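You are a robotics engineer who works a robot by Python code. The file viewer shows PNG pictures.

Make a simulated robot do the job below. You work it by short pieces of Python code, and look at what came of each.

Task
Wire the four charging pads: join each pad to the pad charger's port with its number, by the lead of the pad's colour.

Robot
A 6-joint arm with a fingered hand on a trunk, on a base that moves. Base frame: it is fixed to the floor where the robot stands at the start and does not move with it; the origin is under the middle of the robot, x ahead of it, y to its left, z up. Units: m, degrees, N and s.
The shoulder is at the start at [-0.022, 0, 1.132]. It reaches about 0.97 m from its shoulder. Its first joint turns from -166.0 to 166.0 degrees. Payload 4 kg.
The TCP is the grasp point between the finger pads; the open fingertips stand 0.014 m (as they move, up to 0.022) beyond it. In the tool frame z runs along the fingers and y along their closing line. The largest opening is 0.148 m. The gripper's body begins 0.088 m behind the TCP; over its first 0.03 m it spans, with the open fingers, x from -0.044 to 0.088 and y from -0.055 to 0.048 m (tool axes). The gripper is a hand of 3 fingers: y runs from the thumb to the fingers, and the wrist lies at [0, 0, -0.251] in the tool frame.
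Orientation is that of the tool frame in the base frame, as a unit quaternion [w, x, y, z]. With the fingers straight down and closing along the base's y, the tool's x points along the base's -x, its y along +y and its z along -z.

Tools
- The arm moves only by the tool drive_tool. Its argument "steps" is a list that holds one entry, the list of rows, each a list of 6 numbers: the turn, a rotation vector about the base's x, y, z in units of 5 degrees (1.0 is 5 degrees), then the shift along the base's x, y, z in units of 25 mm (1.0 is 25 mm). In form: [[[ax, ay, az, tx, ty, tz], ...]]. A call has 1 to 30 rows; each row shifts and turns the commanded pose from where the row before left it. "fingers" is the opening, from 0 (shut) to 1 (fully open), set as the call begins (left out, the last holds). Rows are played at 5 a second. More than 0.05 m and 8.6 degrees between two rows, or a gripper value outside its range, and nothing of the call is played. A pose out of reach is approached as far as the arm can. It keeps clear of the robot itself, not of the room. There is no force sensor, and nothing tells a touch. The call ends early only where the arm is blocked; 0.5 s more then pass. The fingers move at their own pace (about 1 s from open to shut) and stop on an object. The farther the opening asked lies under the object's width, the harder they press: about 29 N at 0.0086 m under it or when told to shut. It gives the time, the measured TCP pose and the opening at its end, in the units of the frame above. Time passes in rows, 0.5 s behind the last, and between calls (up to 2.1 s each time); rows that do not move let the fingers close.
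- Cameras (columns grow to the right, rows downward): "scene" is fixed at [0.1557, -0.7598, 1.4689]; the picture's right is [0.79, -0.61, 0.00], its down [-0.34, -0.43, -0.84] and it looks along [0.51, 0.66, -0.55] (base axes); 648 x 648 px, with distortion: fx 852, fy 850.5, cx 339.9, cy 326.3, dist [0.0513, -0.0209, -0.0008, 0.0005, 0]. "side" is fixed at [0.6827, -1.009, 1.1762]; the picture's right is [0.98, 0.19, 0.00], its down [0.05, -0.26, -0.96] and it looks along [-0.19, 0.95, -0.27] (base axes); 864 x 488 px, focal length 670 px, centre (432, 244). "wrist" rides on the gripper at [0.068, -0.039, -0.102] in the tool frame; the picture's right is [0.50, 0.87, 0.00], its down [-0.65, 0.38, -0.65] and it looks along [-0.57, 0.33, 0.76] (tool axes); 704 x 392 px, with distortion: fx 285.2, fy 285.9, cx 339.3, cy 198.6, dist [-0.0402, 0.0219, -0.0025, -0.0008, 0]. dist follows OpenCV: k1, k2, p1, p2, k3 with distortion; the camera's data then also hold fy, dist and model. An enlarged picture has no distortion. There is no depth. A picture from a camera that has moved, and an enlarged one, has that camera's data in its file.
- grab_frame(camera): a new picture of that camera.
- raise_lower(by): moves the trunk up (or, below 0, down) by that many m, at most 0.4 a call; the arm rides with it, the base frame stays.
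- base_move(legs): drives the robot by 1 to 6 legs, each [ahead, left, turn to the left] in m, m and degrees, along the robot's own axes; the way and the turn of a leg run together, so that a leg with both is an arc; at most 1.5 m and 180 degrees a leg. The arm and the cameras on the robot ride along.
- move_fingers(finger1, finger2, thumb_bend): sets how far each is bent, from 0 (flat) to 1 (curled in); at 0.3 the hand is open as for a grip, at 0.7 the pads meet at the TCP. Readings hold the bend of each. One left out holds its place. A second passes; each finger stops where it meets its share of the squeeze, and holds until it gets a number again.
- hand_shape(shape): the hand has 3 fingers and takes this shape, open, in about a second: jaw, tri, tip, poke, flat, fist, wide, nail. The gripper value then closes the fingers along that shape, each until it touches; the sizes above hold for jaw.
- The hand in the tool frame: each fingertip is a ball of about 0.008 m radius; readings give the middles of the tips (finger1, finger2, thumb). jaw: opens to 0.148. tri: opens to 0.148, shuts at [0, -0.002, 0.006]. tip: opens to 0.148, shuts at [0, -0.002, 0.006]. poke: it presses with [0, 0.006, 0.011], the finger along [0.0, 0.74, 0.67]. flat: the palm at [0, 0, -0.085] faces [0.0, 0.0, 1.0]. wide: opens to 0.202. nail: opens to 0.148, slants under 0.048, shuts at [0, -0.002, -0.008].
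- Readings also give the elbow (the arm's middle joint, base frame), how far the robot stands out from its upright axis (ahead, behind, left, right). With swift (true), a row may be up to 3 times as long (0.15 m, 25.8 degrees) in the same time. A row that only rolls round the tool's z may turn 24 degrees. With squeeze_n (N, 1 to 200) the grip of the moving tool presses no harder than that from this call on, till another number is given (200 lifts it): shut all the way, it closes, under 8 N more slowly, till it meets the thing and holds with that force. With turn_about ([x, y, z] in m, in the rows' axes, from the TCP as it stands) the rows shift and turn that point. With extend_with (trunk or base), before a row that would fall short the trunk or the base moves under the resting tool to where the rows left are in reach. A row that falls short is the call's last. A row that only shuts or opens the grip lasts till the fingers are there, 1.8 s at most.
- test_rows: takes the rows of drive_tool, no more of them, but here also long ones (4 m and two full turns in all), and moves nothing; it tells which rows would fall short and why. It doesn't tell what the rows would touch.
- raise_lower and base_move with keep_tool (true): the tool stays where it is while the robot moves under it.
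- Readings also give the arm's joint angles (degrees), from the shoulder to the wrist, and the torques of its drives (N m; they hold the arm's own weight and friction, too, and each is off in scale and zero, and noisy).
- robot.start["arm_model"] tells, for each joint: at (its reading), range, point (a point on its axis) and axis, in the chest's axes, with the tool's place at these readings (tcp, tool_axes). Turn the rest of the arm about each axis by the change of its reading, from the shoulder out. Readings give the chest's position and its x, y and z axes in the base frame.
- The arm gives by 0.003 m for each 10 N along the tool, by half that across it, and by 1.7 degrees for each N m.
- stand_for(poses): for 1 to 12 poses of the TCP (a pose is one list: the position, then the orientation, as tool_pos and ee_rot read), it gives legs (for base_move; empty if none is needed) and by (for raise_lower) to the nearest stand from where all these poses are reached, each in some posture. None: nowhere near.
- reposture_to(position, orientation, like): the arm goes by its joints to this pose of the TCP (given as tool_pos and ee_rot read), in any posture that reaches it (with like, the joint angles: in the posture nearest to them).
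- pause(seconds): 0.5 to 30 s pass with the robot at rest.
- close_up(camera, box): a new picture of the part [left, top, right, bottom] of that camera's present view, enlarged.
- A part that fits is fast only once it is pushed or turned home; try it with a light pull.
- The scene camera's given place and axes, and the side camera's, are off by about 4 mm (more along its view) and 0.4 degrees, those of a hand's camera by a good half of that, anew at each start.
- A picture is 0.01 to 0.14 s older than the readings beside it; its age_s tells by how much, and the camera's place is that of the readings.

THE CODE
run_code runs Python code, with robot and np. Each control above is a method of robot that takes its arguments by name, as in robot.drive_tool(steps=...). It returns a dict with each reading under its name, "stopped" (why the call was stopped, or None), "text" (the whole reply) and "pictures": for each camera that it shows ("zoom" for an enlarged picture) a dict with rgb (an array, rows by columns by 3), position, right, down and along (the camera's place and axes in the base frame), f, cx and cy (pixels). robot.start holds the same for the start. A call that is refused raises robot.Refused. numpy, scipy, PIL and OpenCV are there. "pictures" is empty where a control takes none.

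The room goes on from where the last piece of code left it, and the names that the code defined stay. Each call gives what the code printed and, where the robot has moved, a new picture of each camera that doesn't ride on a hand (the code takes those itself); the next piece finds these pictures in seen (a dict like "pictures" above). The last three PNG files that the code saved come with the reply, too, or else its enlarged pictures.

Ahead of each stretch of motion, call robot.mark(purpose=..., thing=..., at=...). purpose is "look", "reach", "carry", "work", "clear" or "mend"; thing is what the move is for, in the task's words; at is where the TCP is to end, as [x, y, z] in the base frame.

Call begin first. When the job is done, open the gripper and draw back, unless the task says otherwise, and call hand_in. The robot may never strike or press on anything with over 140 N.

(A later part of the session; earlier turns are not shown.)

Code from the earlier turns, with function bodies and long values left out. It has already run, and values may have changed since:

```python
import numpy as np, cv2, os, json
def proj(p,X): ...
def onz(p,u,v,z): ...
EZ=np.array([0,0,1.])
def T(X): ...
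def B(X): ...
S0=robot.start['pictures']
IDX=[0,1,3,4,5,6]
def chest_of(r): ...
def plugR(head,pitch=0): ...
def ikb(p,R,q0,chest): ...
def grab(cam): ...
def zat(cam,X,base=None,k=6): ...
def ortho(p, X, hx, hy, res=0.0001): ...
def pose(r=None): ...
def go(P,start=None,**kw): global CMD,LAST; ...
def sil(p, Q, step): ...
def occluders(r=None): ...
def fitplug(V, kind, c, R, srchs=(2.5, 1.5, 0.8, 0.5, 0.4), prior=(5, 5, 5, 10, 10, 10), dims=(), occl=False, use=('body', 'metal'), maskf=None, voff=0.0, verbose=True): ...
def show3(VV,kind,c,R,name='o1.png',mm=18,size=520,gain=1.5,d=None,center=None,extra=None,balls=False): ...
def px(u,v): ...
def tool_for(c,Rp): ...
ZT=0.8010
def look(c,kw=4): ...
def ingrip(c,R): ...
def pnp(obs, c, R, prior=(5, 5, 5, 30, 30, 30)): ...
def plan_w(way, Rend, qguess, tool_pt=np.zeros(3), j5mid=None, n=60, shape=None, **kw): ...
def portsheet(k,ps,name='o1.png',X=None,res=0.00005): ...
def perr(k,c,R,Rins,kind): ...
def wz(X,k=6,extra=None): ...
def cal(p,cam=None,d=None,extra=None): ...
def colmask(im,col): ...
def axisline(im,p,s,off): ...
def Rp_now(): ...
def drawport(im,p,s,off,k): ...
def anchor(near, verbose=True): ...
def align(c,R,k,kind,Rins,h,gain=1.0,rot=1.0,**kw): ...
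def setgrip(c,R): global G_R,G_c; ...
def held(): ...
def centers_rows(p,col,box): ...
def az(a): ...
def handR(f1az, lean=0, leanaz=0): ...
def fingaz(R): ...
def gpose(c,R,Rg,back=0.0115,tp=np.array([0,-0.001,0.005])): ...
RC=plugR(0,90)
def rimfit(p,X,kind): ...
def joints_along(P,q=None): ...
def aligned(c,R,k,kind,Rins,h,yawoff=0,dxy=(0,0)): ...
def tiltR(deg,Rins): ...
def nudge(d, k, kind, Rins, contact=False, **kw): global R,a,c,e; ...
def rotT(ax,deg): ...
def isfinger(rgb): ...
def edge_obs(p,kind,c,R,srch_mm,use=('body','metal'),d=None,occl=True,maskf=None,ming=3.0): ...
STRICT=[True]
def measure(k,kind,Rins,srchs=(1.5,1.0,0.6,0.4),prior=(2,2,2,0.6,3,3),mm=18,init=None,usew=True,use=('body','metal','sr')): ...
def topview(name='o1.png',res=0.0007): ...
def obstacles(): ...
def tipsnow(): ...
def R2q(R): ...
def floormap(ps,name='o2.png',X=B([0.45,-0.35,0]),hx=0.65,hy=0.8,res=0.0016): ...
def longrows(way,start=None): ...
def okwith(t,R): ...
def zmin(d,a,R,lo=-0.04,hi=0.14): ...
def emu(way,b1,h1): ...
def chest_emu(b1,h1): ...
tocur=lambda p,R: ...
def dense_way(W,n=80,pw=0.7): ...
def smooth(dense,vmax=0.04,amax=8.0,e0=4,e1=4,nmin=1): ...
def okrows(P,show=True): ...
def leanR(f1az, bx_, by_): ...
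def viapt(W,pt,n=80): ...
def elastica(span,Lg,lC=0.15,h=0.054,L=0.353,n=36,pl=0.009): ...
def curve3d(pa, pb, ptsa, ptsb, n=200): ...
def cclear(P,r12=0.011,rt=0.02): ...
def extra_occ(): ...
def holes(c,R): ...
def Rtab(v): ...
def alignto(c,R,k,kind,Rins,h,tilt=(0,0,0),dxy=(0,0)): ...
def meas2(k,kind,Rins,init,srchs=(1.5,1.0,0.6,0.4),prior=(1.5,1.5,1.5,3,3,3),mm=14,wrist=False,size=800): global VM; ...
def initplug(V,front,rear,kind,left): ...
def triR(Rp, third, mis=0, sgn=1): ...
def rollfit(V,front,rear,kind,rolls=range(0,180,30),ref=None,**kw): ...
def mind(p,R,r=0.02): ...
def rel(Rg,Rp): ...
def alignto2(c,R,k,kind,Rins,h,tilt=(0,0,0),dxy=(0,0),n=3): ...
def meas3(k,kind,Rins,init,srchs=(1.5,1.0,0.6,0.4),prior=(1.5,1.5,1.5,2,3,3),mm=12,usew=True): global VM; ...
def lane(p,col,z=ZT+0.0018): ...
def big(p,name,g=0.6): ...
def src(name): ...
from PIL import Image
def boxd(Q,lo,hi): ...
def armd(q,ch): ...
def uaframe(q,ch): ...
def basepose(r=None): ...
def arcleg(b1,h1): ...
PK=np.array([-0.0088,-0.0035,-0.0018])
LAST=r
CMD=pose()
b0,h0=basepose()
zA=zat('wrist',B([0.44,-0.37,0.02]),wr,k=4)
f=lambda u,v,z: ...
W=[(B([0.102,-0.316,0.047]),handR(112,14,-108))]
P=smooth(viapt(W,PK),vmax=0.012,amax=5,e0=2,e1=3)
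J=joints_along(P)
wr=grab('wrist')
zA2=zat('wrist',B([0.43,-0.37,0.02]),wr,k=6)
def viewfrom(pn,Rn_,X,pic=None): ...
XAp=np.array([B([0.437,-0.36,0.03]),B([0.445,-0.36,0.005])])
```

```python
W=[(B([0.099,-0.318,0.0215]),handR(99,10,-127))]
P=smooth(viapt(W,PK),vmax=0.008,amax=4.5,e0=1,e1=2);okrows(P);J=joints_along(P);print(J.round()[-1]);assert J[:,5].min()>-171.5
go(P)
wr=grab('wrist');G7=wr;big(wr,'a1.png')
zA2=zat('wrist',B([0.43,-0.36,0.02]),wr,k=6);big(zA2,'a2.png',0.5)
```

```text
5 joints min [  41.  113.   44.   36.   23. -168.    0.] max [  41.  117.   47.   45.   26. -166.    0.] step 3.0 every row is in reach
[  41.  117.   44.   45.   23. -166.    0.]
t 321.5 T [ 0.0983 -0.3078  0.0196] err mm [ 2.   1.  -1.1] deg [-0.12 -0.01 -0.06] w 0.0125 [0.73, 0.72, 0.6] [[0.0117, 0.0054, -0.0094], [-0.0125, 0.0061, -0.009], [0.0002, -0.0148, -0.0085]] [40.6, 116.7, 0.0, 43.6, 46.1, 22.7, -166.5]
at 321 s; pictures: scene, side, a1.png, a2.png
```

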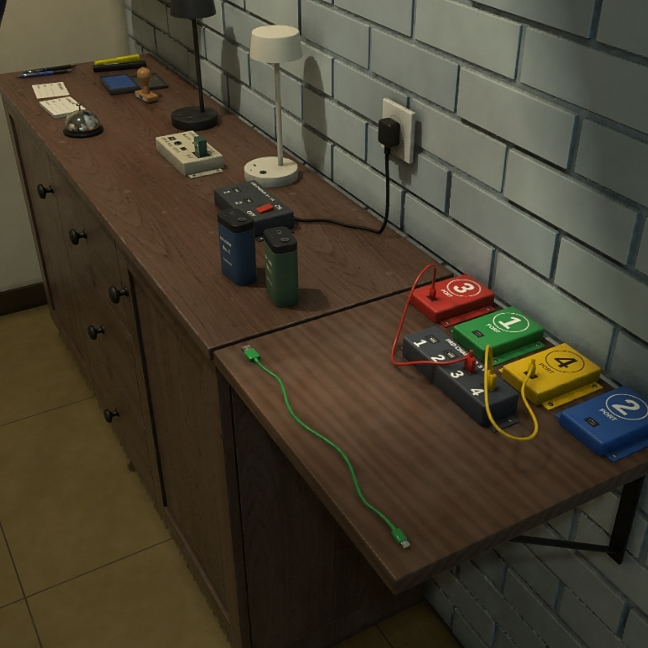

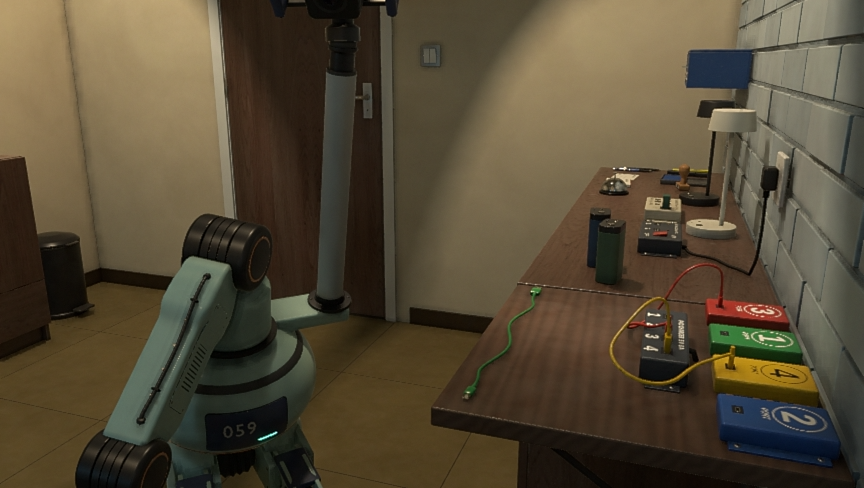

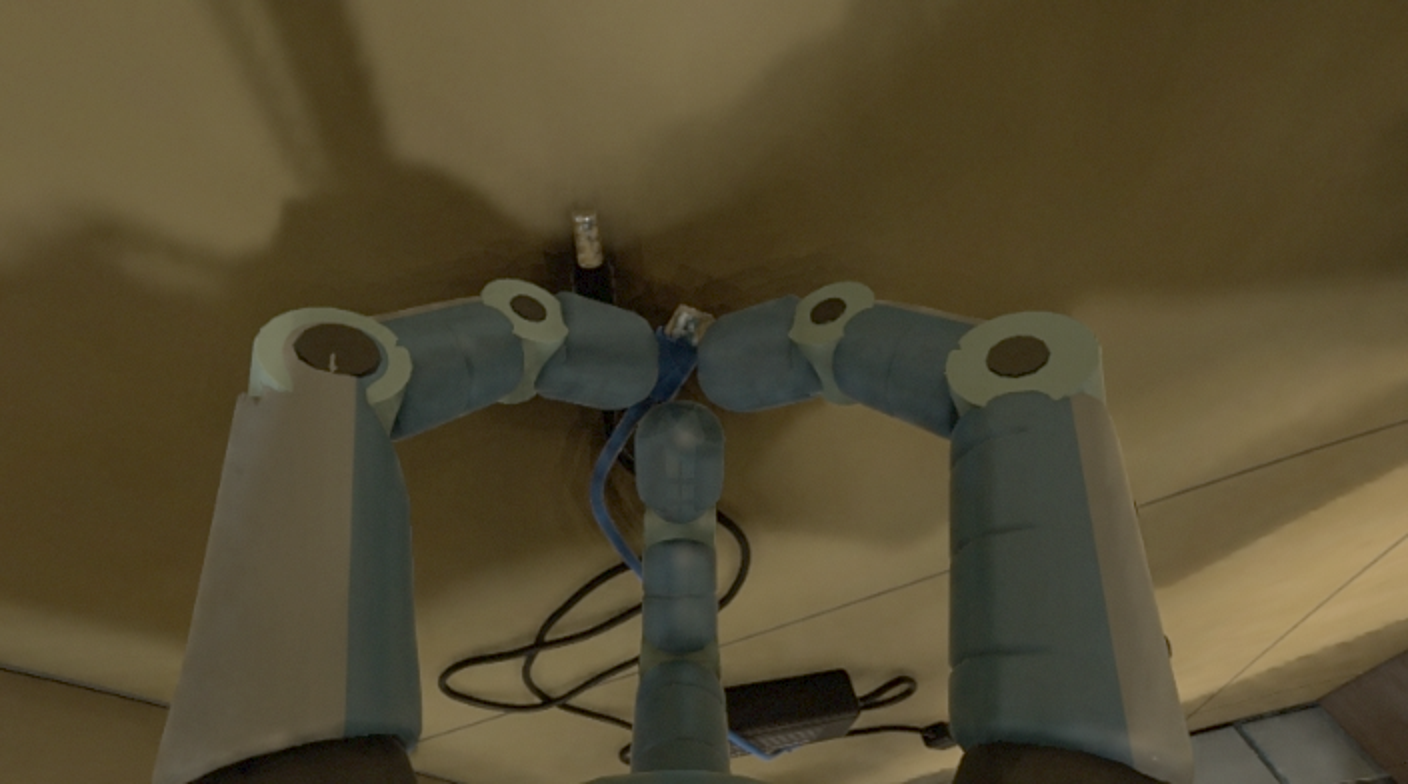

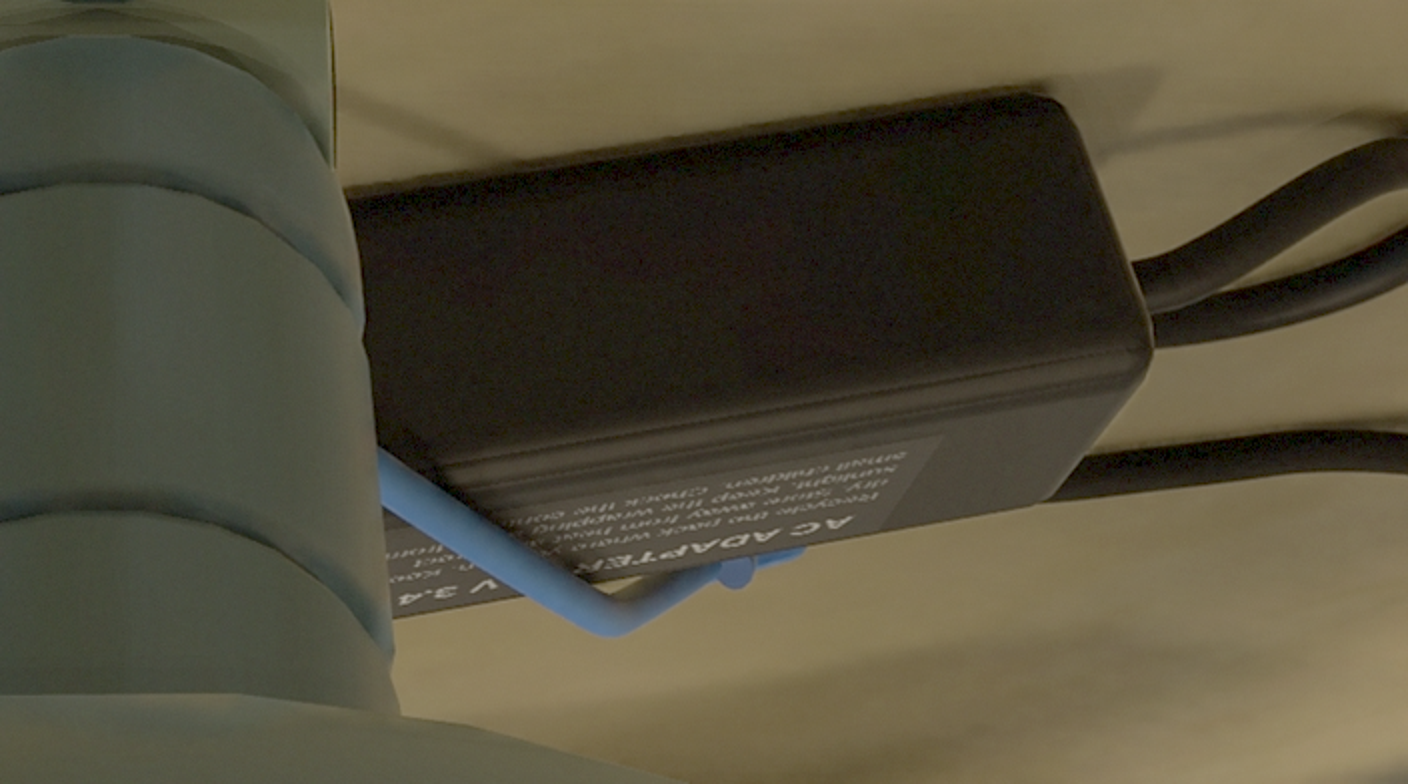

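```python
robot.mark(purpose='mend',thing='blue lead: draw its large plug onto open floor',at=list(map(float,CMD[0]+B([-0.168,0.022,0]))))
leg=arcleg(b0+B([-0.168,0.022,0]),h0);print(leg)
r=robot.base_move(legs=[leg]);LAST=r;CMD=pose();b0,h0=basepose();print(T(b0),h0+8.25,T(CMD[0]),r['width'],r['stopped'],fingaz(CMD[1]))
wr=grab('wrist');G8=wr;big(wr,'a1.png')
zA3=zat('wrist',B([0.29,-0.34,0.004]),wr,k=6);big(zA3,'a2.png',0.5)
```

```text
[-0.1388462585606566, -0.10035936876154047, 0.19999999999999574]
[-0.0476  0.043   0.    ] -42.65 [-0.071  -0.2893  0.0198] 0.0127 None [99, -21, -141]
at 323 s; pictures: scene, side, a1.png, a2.png
```

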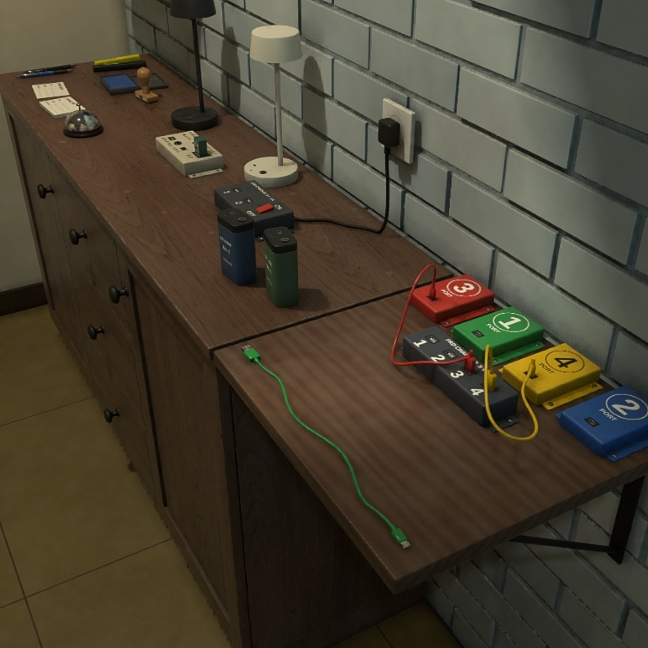

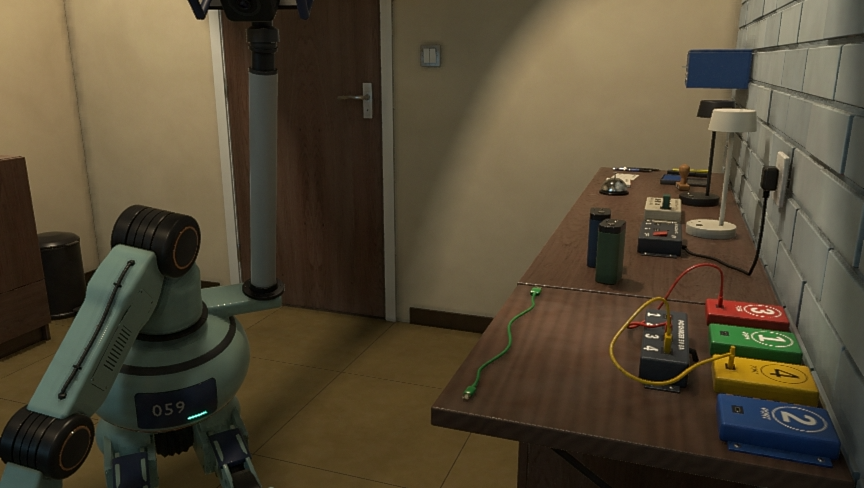

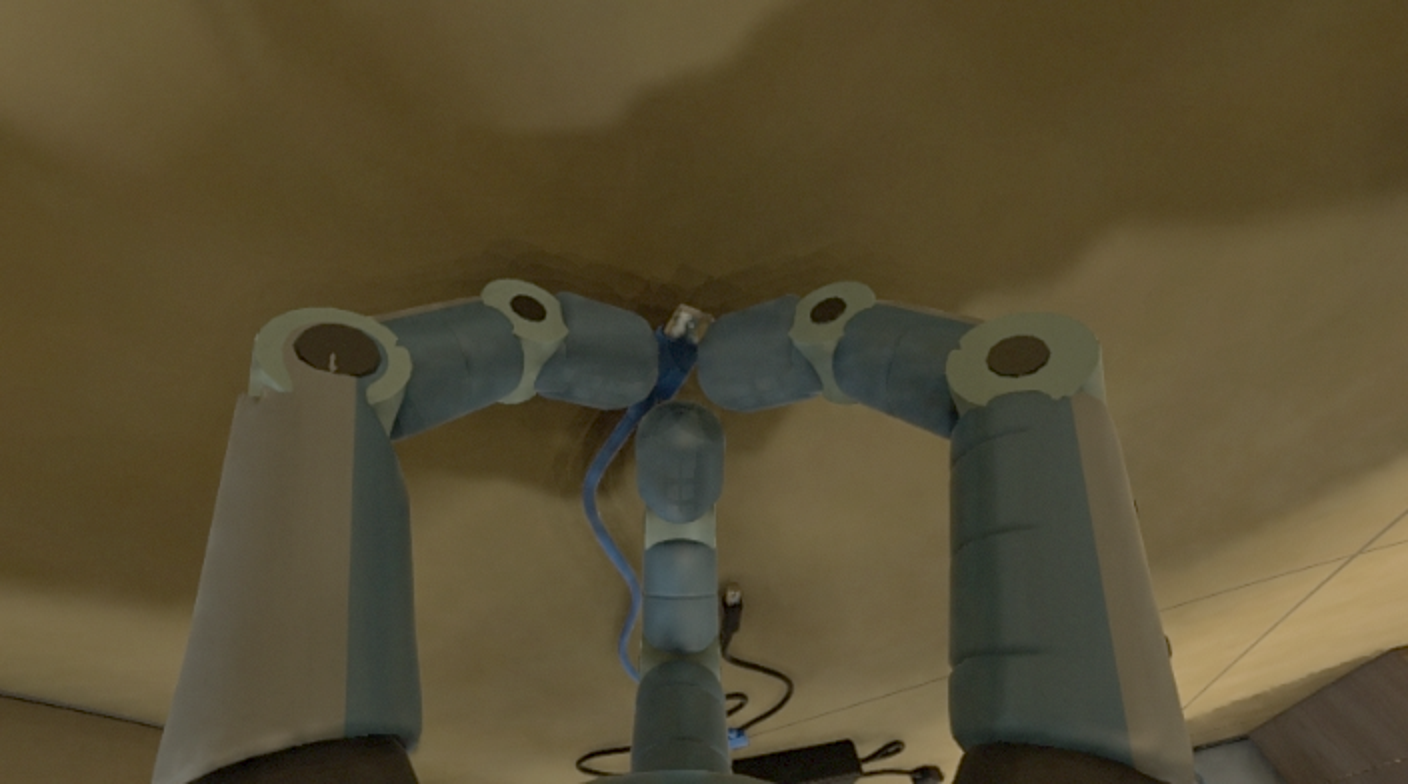

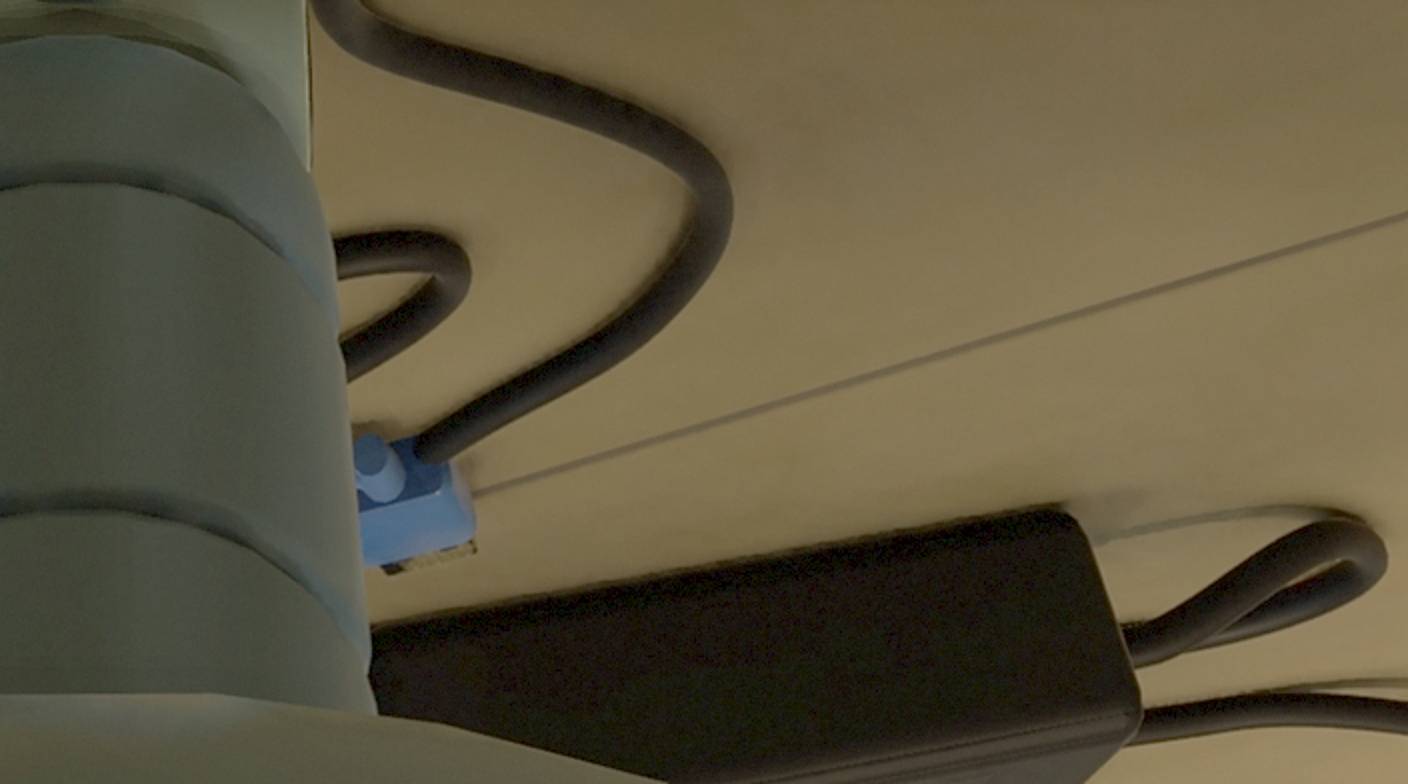

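```python
f=lambda u,v,z:T(onz(zA3,u/2-0.5,v/2-0.5,z)).round(4)
print('pin',f(383,480,0.0038),'front top corner',f(470,535,0.0076),'tip',f(432,563,0.006),'adapter base',f(400,625,0.001),f(1040,508,0.001))
STRICT[0]=False
pinA=B(f(383,480,0.0038));cA5,RA5,d,VV=fitplug([zA3],'A',pinA+az(-10)*0.021,plugR(-10),occl=occluders(),srchs=(1.5,1.0,0.6,0.4),prior=(5,3,0.1,0.5,0.5,10),use=('body','metal','sr'));STRICT[0]=True
show3([zA3],'A',cA5,RA5,mm=25,size=700,gain=2.0,name='a1.png')
```

```text
pin [ 0.266  -0.3738  0.0038] front top corner [ 0.2829 -0.3687  0.0076] tip [ 0.2966 -0.377   0.006 ] adapter base [ 0.3421 -0.3935  0.001 ] [ 0.3781 -0.3093  0.001 ]
fit [ 0.2867 -0.3774  0.0038] fwd [ 0.985 -0.174  0.   ] left [0.174 0.985 0.   ] n [0] sd [ 5.   3.   0.1  0.5  0.5 10. ] {} voff []
at 323 s; pictures: a1.png
```

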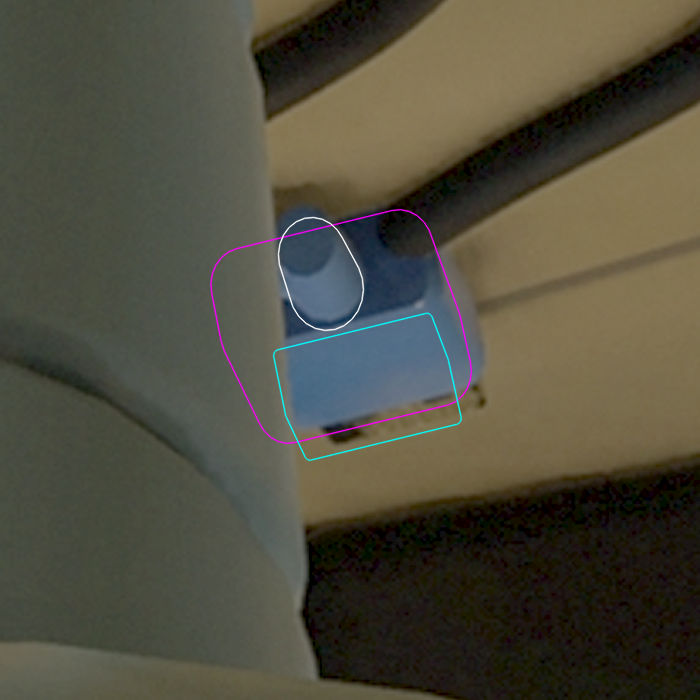

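```python
gA=B([0.634,0.135,ZT+0.004]);gC=B([0.625,-0.218,ZT+0.003])
VgA=[zat('scene',gA),zat('side',gA)];VgC=[zat('scene',gC),zat('side',gC)]
show3(VgA,None,gA,RC,mm=30,size=700,gain=1.8,name='a1.png',center=gA)
show3(VgC,None,gC,RC,mm=26,size=700,gain=1.8,name='a2.png',center=gC)
im=ortho(cal(S0['scene'],'scene'),B([0.72,-0.04,ZT+0.002]),0.14,0.24,0.0004)
Image.fromarray((255*(im/255.)**0.7).astype(np.uint8)).save('a3.png')
```

```text
at 323 s; pictures: a1.png, a2.png, a3.png
```

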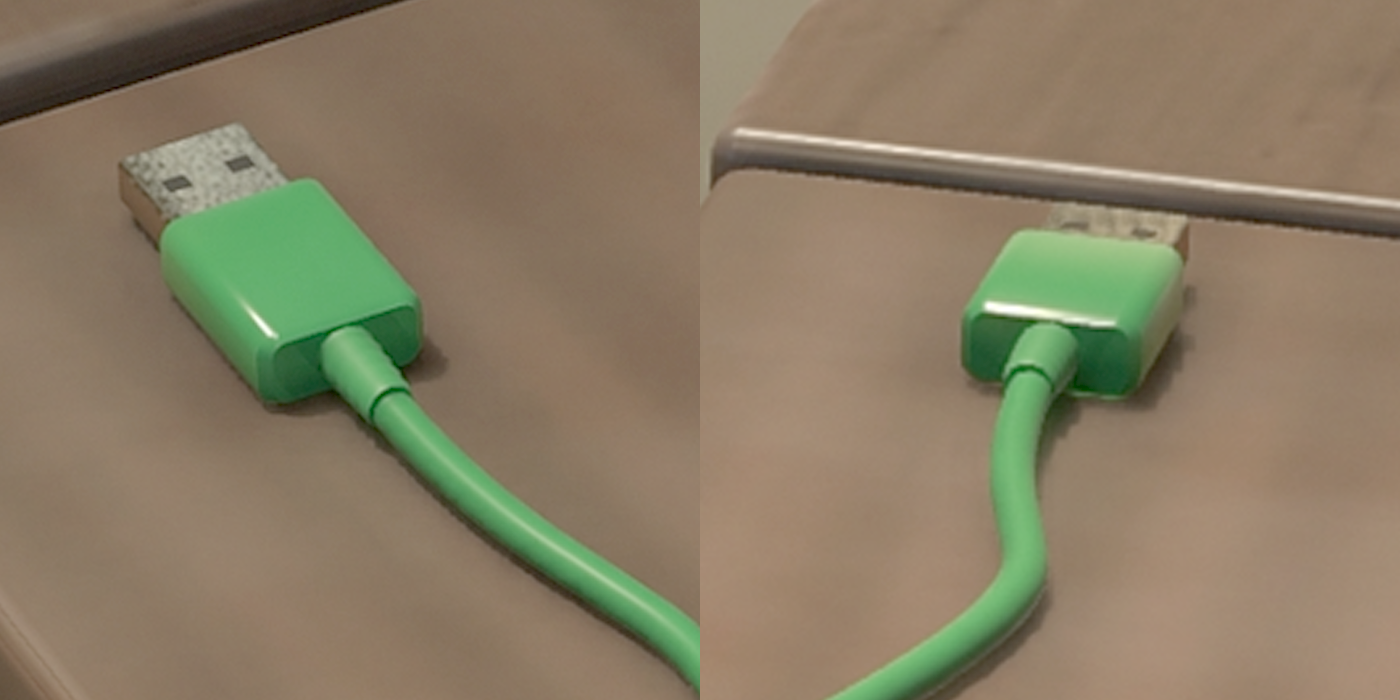

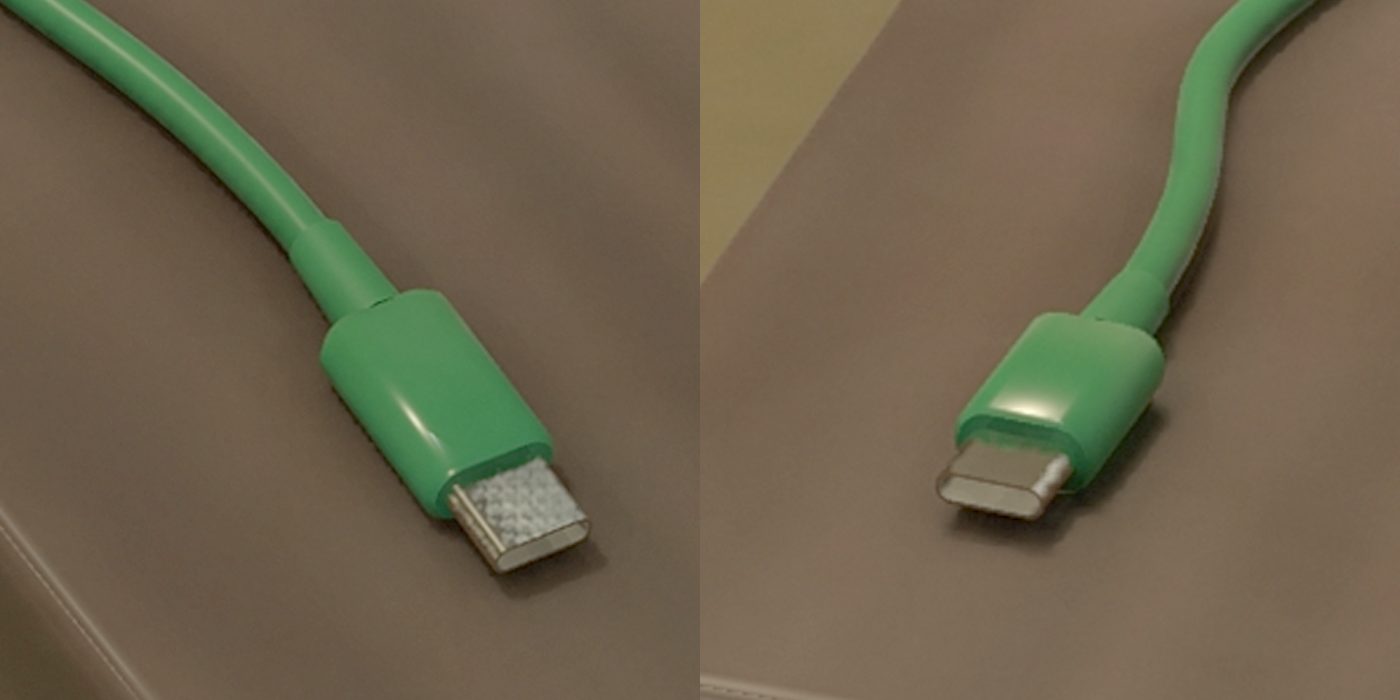

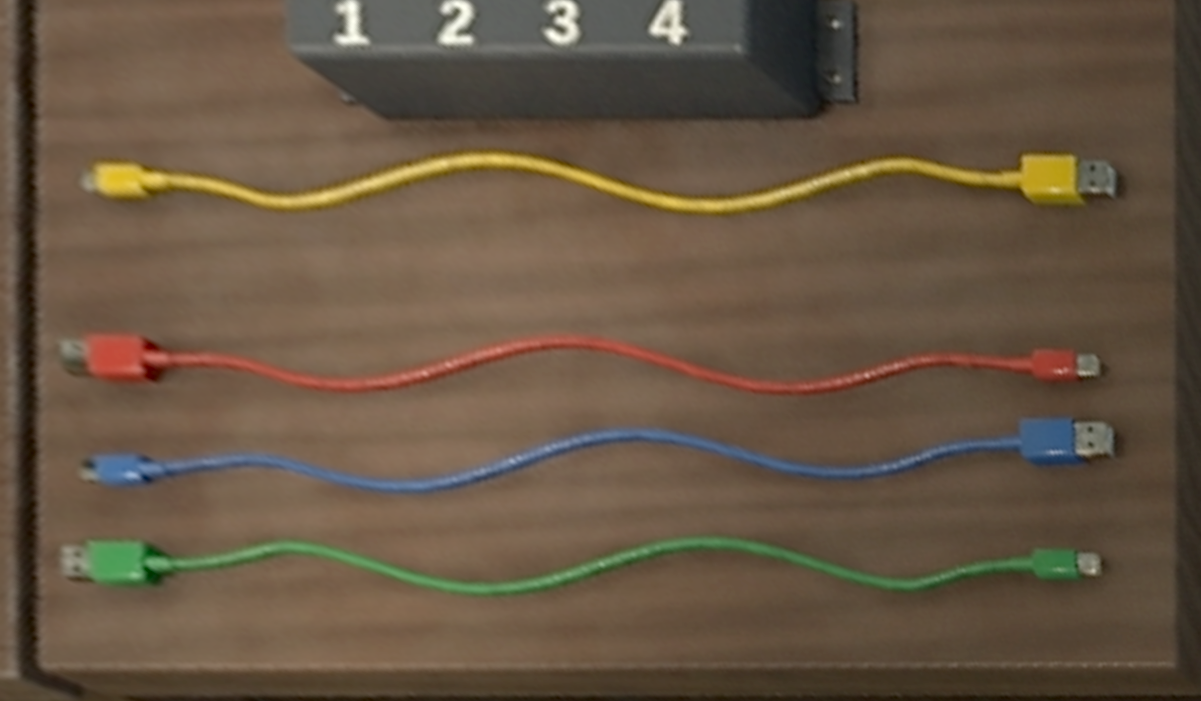

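```python
midA=B([0.274,-0.374,0.0038]);hT1=-17.;b1=midA-az(-50)*0.343;b1[2]=0
b0,h0=basepose();hT0=h0+8.25
Rh=handR(144+(hT0-hT1),10,hT0-33);ph=b0+az(hT0-33)*0.343+EZ*0.048
P=[CMD]*2+smooth(dense_way([CMD,(CMD[0]+B([0.012,-0.002,0.02]),handR(102,10,-118)),(ph,Rh)]),vmax=0.03,amax=6,e0=2,e1=1);okrows(P)
robot.mark(purpose='mend',thing='blue lead: large plug on the floor',at=list(map(float,midA)))
go(P,fingers=0.19)
leg=arcleg(b1,hT1-8.25);print(leg)
r=robot.base_move(legs=[leg]);LAST=r;CMD=pose();b0,h0=basepose();print(T(b0),h0+8.25,T(CMD[0]),r['width'],r['stopped'],fingaz(CMD[1]))
wr=grab('wrist');G9=wr;big(wr,'a1.png')
zA4=zat('wrist',midA,wr,k=4);show3([zA4],'A',midA+az(-6)*0.0105,plugR(-6),mm=32,size=800,gain=2.0,name='a2.png')
```

```text
8 joints min [  25.  108.   45.   22.   18. -169.    0.] max [  41.  116.   55.   48.   22. -147.    0.] step 8.0 every row is in reach
t 326.2 T [ 0.0365 -0.2886  0.0477] err mm [-1.   0.7 -0.3] deg [ 0.21  0.04 -0.03] w 0.0276 [0.68, 0.67, 0.55] [[0.0193, 0.0109, -0.0088], [-0.0188, 0.0113, -0.0084], [-0.0003, -0.0221, -0.0079]] [24.8, 108.1, 0.0, 50.3, 21.6, 20.2, -146.7]
[0.16451847879805112, -0.0854816150073153, 25.35]
[ 0.0549 -0.1127  0.    ] -17.15 [ 0.2701 -0.3764  0.0476] 0.0276 None [144, 24, -97]
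at 328 s; pictures: scene, side, a1.png, a2.png
```

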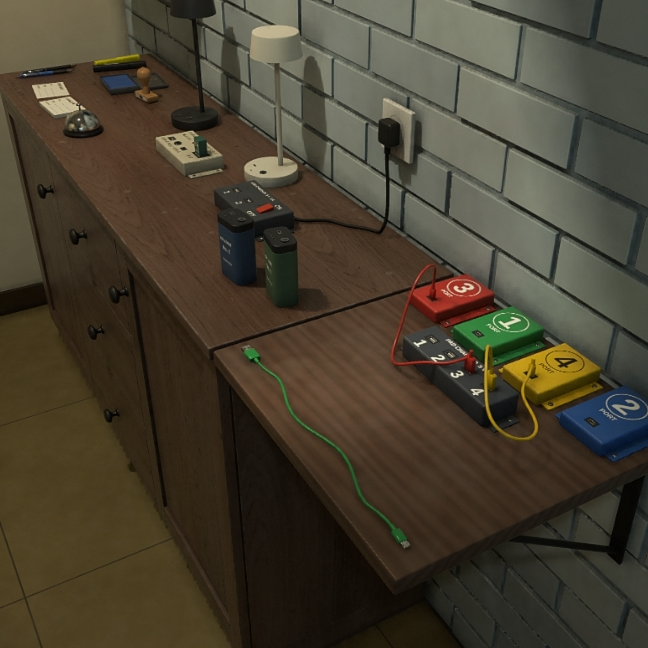

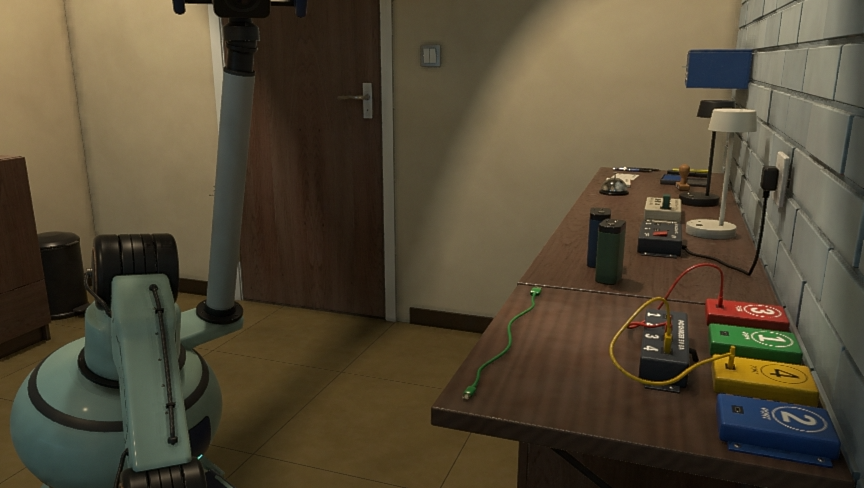

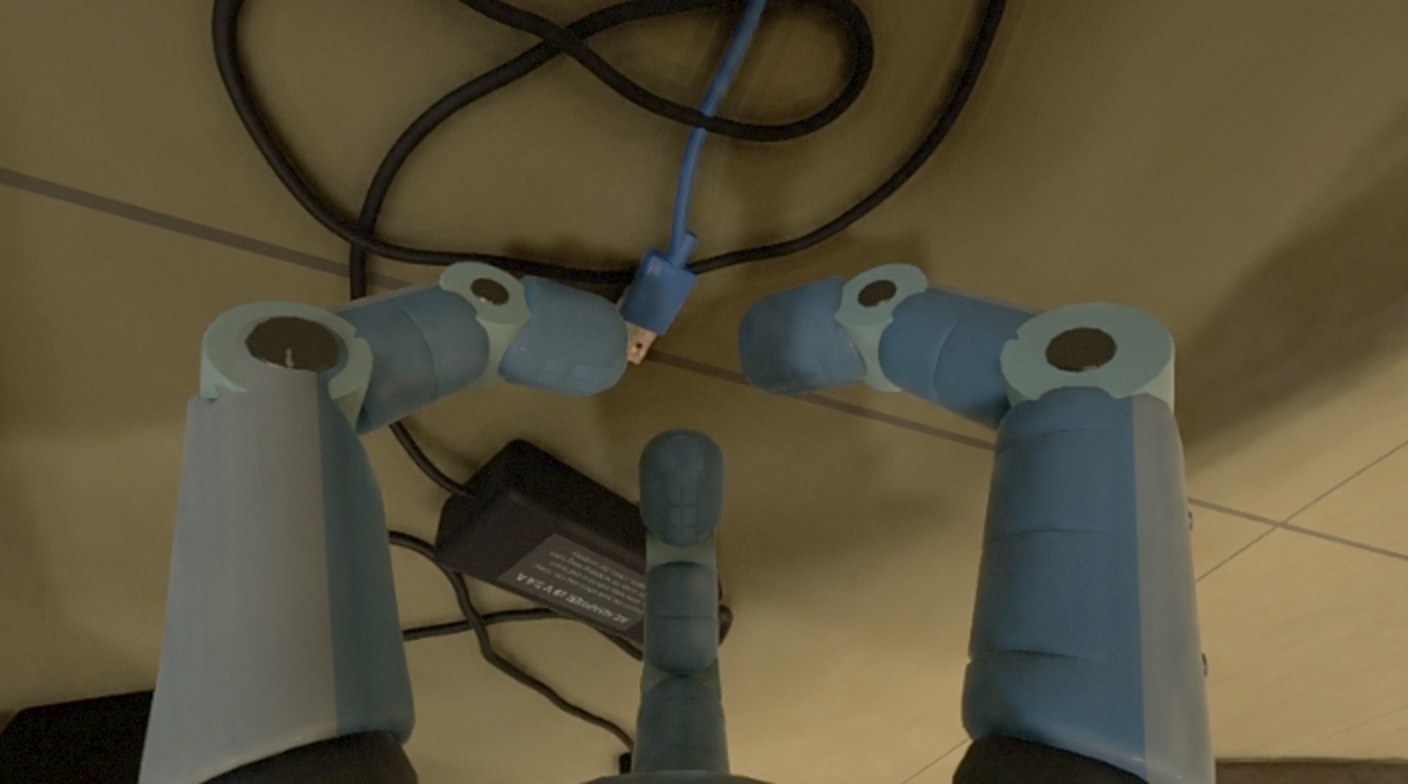

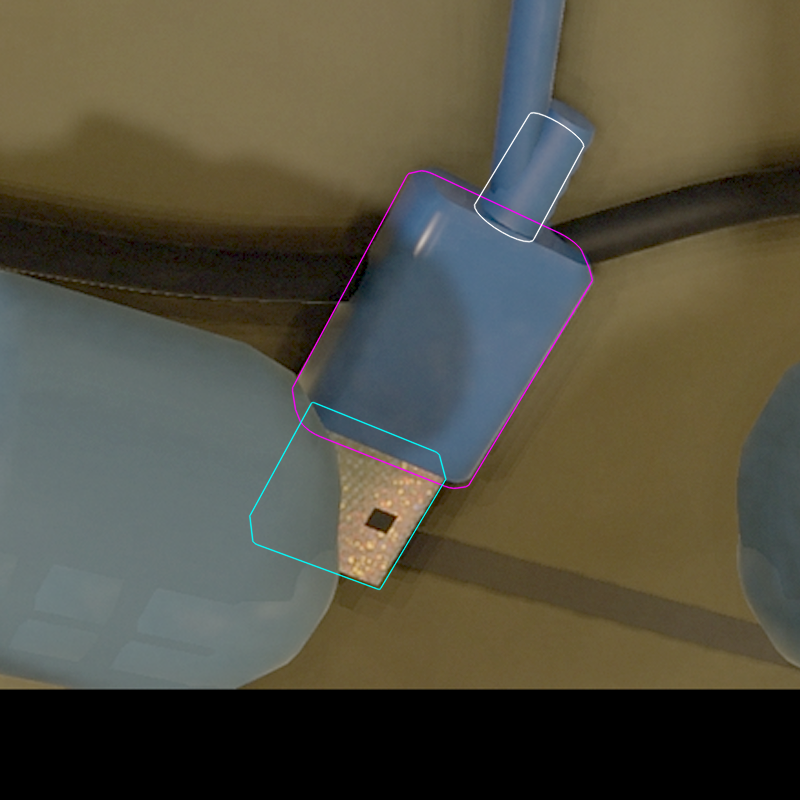

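```python
STRICT[0]=False
cL,RL,d,VV=fitplug([zA4],'A',midA+az(-6)*0.0105,plugR(-6),occl=occluders(),srchs=(1.5,1.0,0.6,0.4),prior=(3,3,0.2,0.5,0.5,10),use=('body','metal'));STRICT[0]=True
hdL=np.degrees(np.arctan2(*T(RL[:,0])[[1,0]]));midA=cL-RL[:,0]*0.0105;print(hdL,T(midA),np.linalg.norm((midA-b0)[:2]))
Rf=handR(hdL-210);g=midA-Rf@np.array([0,-0.0035,0]);g[2]=0.013
P=smooth(dense_way([CMD,(g+EZ*0.016,handR(hdL-210,5.5,-50)),(g,Rf)]),vmax=0.012,amax=4,e0=1,e1=2);okrows(P+[(g-EZ*0.016,Rf)])
assert joints_along(P)[:,5].min()>-170
go(P)
zA5=wz(midA+EZ*0.003,3)
STRICT[0]=False
cL2,RL2,d,VV=fitplug([zA5],'A',cL,RL,occl=occluders(),srchs=(2,1.5,1.0,0.6,0.4),prior=(3,3,0.2,0.5,0.5,10),use=('body','metal'));STRICT[0]=True
ingrip(cL2,RL2)
show3([zA5],'A',cL2,RL2,mm=34,size=800,gain=2.0,name='a1.png',balls=True,center=midA+EZ*0.006)
```

```text
fit [ 0.2842 -0.375   0.0034] fwd [ 0.992 -0.127  0.016] left [ 0.127  0.992 -0.007] n [145] sd [0.06 0.05 0.14 0.46 0.29 0.13] {} voff []
-7.2863071762567 [ 0.2738 -0.3737  0.0032] 0.3406394785906709
6 joints min [  23.  109.   42.   23.    7. -173.    0.] max [  25.  117.   50.   51.   19. -147.    0.] step 16.0 every row is in reach
Traceback (most recent call last):
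  File "code259", line 7, in <module>
    assert joints_along(P)[:,5].min()>-170
           ^^^^^^^^^^^^^^^^^^^^^^^^^^^^^^^
AssertionError
at 328 s; pictures: scene, side
```

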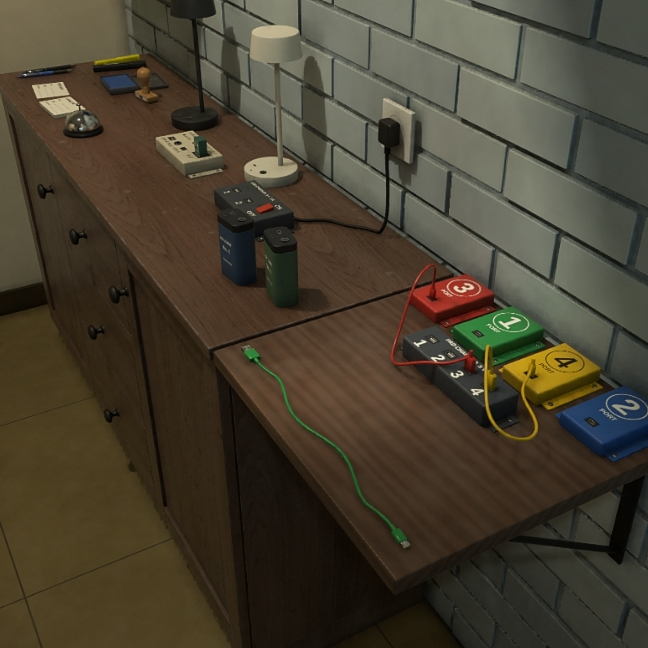

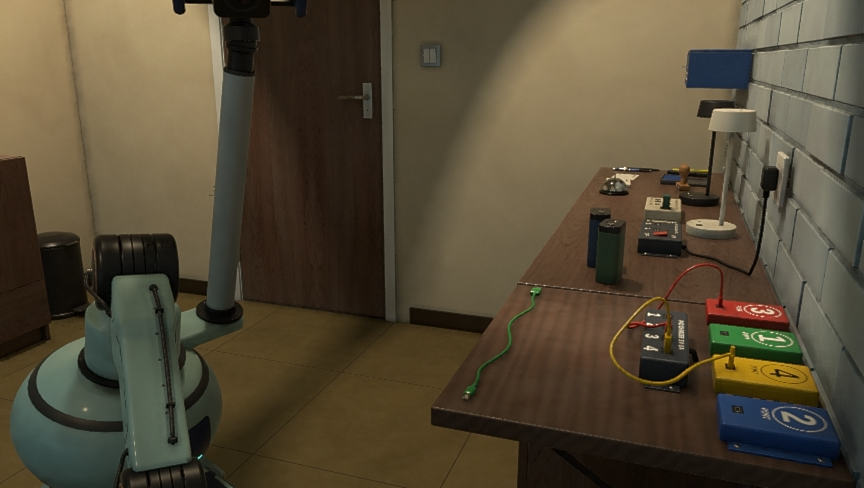

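```python
Rh3=handR(hdL-210,3,-50)
P=smooth(dense_way([CMD,(g+EZ*0.016,handR(hdL-210,7,-50)),(g,Rh3)]),vmax=0.012,amax=4,e0=1,e1=2);okrows(P+[(g-EZ*0.015,Rf)])
assert joints_along(P)[:,5].min()>-170
go(P)
zA5=wz(midA+EZ*0.003,3)
STRICT[0]=False
cL2,RL2,d,VV=fitplug([zA5],'A',cL,RL,occl=occluders(),srchs=(2,1.5,1.0,0.6,0.4),prior=(3,3,0.2,0.5,0.5,10),use=('body','metal'));STRICT[0]=True
ingrip(cL2,RL2)
show3([zA5],'A',cL2,RL2,mm=34,size=800,gain=2.0,name='a1.png',balls=True,center=midA+EZ*0.006)
```

```text
6 joints min [  23.  109.   43.   22.    9. -158.    0.] max [  25.  117.   50.   36.   19. -146.    0.] step 6.0 every row is in reach
t 329.5 T [ 0.2759 -0.3698  0.0131] err mm [1.7 0.4 0.1] deg [-0.02 -0.08  0.25] w 0.0276 [0.68, 0.67, 0.55] [[0.0193, 0.0109, -0.0088], [-0.0188, 0.0113, -0.0084], [-0.0003, -0.0221, -0.0079]] [23.1, 113.6, 0.0, 46.4, 32.0, 11.7, -154.2]
fit [ 0.2842 -0.3756  0.0038] fwd [ 0.991 -0.128  0.03 ] left [ 0.129  0.992 -0.007] n [144] sd [0.08 0.05 0.12 0.37 0.23 0.11] {} voff []
balls in plug frame (fwd,left,up) mm [[-27.4, 14.9, 20.1], [10.6, 15.6, 17.1], [-7.8, -17.9, 16.5]] tool z in plug [-0.067  0.042 -0.997] tool x [-0.998 -0.007  0.067]
at 329 s; pictures: scene, side, a1.png
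```

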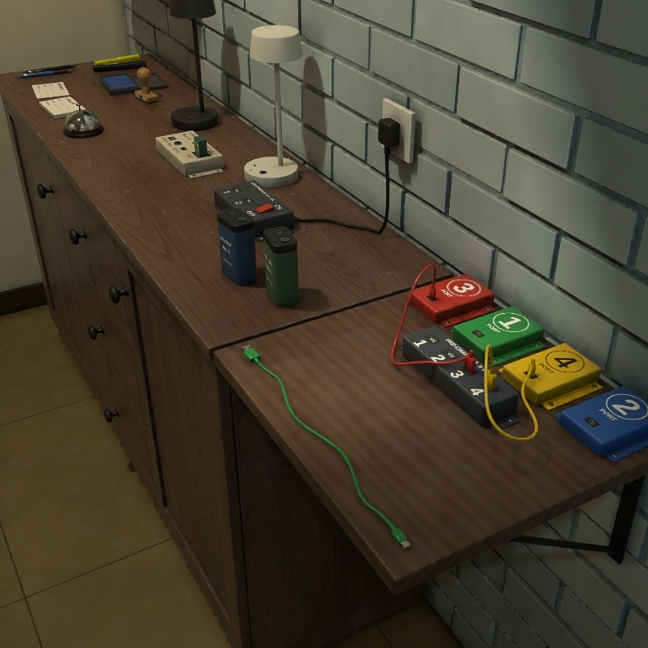

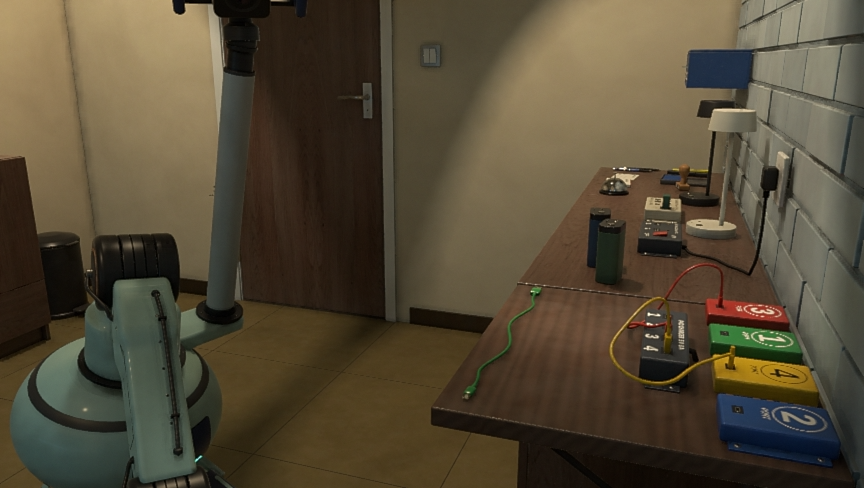

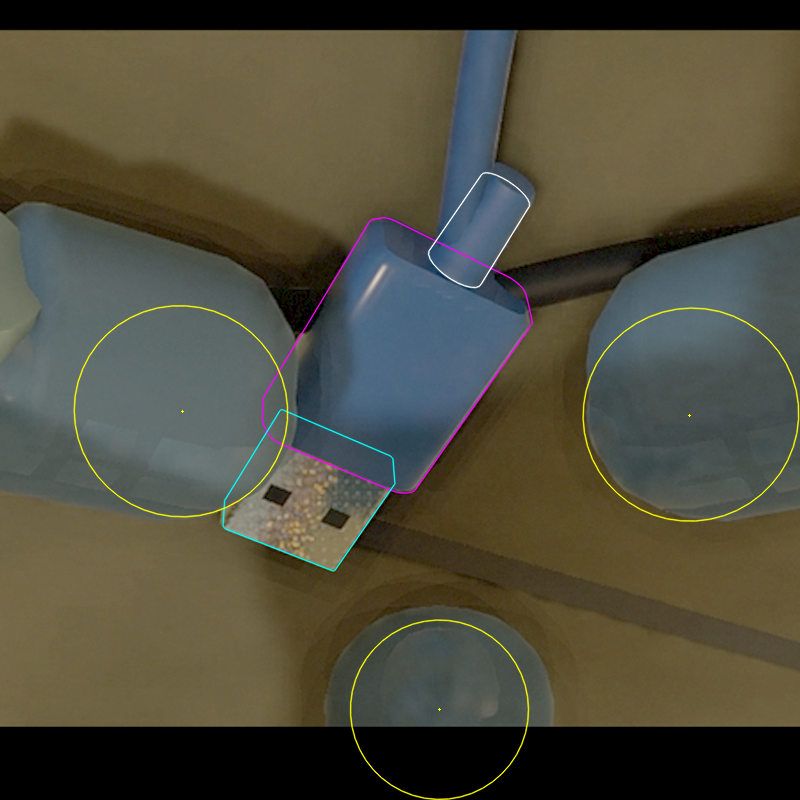

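```python
p,Rt=CMD;dxy=-RL2[:,0]*0.0013-RL2[:,1]*0.0011;dxy[2]=0
tqf=np.array(LAST['joint torques'])
P=[(np.r_[(p+dxy*a)[:2],z],handR(hdL-210,l,-50)) for a,z,l in ((0.8,0.0105,2.2),(1,0.0065,1.2),(1,0.003,0.3),(1,0.0005,0),(1,-0.0012,0))];okrows(P)
r=go(P);print(np.array(r['joint torques'])-tqf);ingrip(cL2,RL2)
zA6=wz(midA+EZ*0.003,3)
STRICT[0]=False
cL3,RL3,d,VV=fitplug([zA6],'A',cL2,RL2,occl=occluders(),srchs=(2,1.5,1.0,0.6,0.4),prior=(3,3,0.2,0.5,0.5,10),use=('body','metal'));STRICT[0]=True
ingrip(cL3,RL3)
show3([zA6],'A',cL3,RL3,mm=32,size=800,gain=2.0,name='a1.png',balls=True,center=midA+EZ*0.003)
```

```text
5 joints min [  23.  114.   44.   34.    9. -162.    0.] max [  23.  117.   46.   40.   11. -156.    0.] step 3.0 every row is in reach
t 331.0 T [ 0.2732 -0.3714 -0.0009] err mm [ 0.4 -0.3  0.3] deg [ 0.23 -0.11  0.13] w 0.0279 [0.68, 0.67, 0.55] [[0.0193, 0.0109, -0.0088], [-0.019, 0.0105, -0.0091], [0.0, -0.0224, -0.0086]] [22.9, 116.4, 0.0, 43.4, 38.0, 9.2, -160.0]
[-1.51 -0.12 -0.36 -0.14  0.12  0.03 -0.13]
balls in plug frame (fwd,left,up) mm [[-30.7, 13.4, 5.1], [7.6, 13.2, 4.3], [-11.3, -19.8, 4.0]] tool z in plug [-0.029  0.012 -1.   ] tool x [-1.    -0.004  0.029]
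fit [ 0.2846 -0.3748  0.004 ] fwd [ 0.991 -0.132  0.022] left [ 0.132  0.991 -0.008] n [159] sd [0.08 0.04 0.1  0.33 0.17 0.1 ] {} voff []
balls in plug frame (fwd,left,up) mm [[-31.0, 12.5, 4.7], [7.3, 12.4, 4.2], [-11.5, -20.6, 3.7]] tool z in plug [-0.02   0.012 -1.   ] tool x [-1.    -0.008  0.02 ]
at 331 s; pictures: scene, side, a1.png
```

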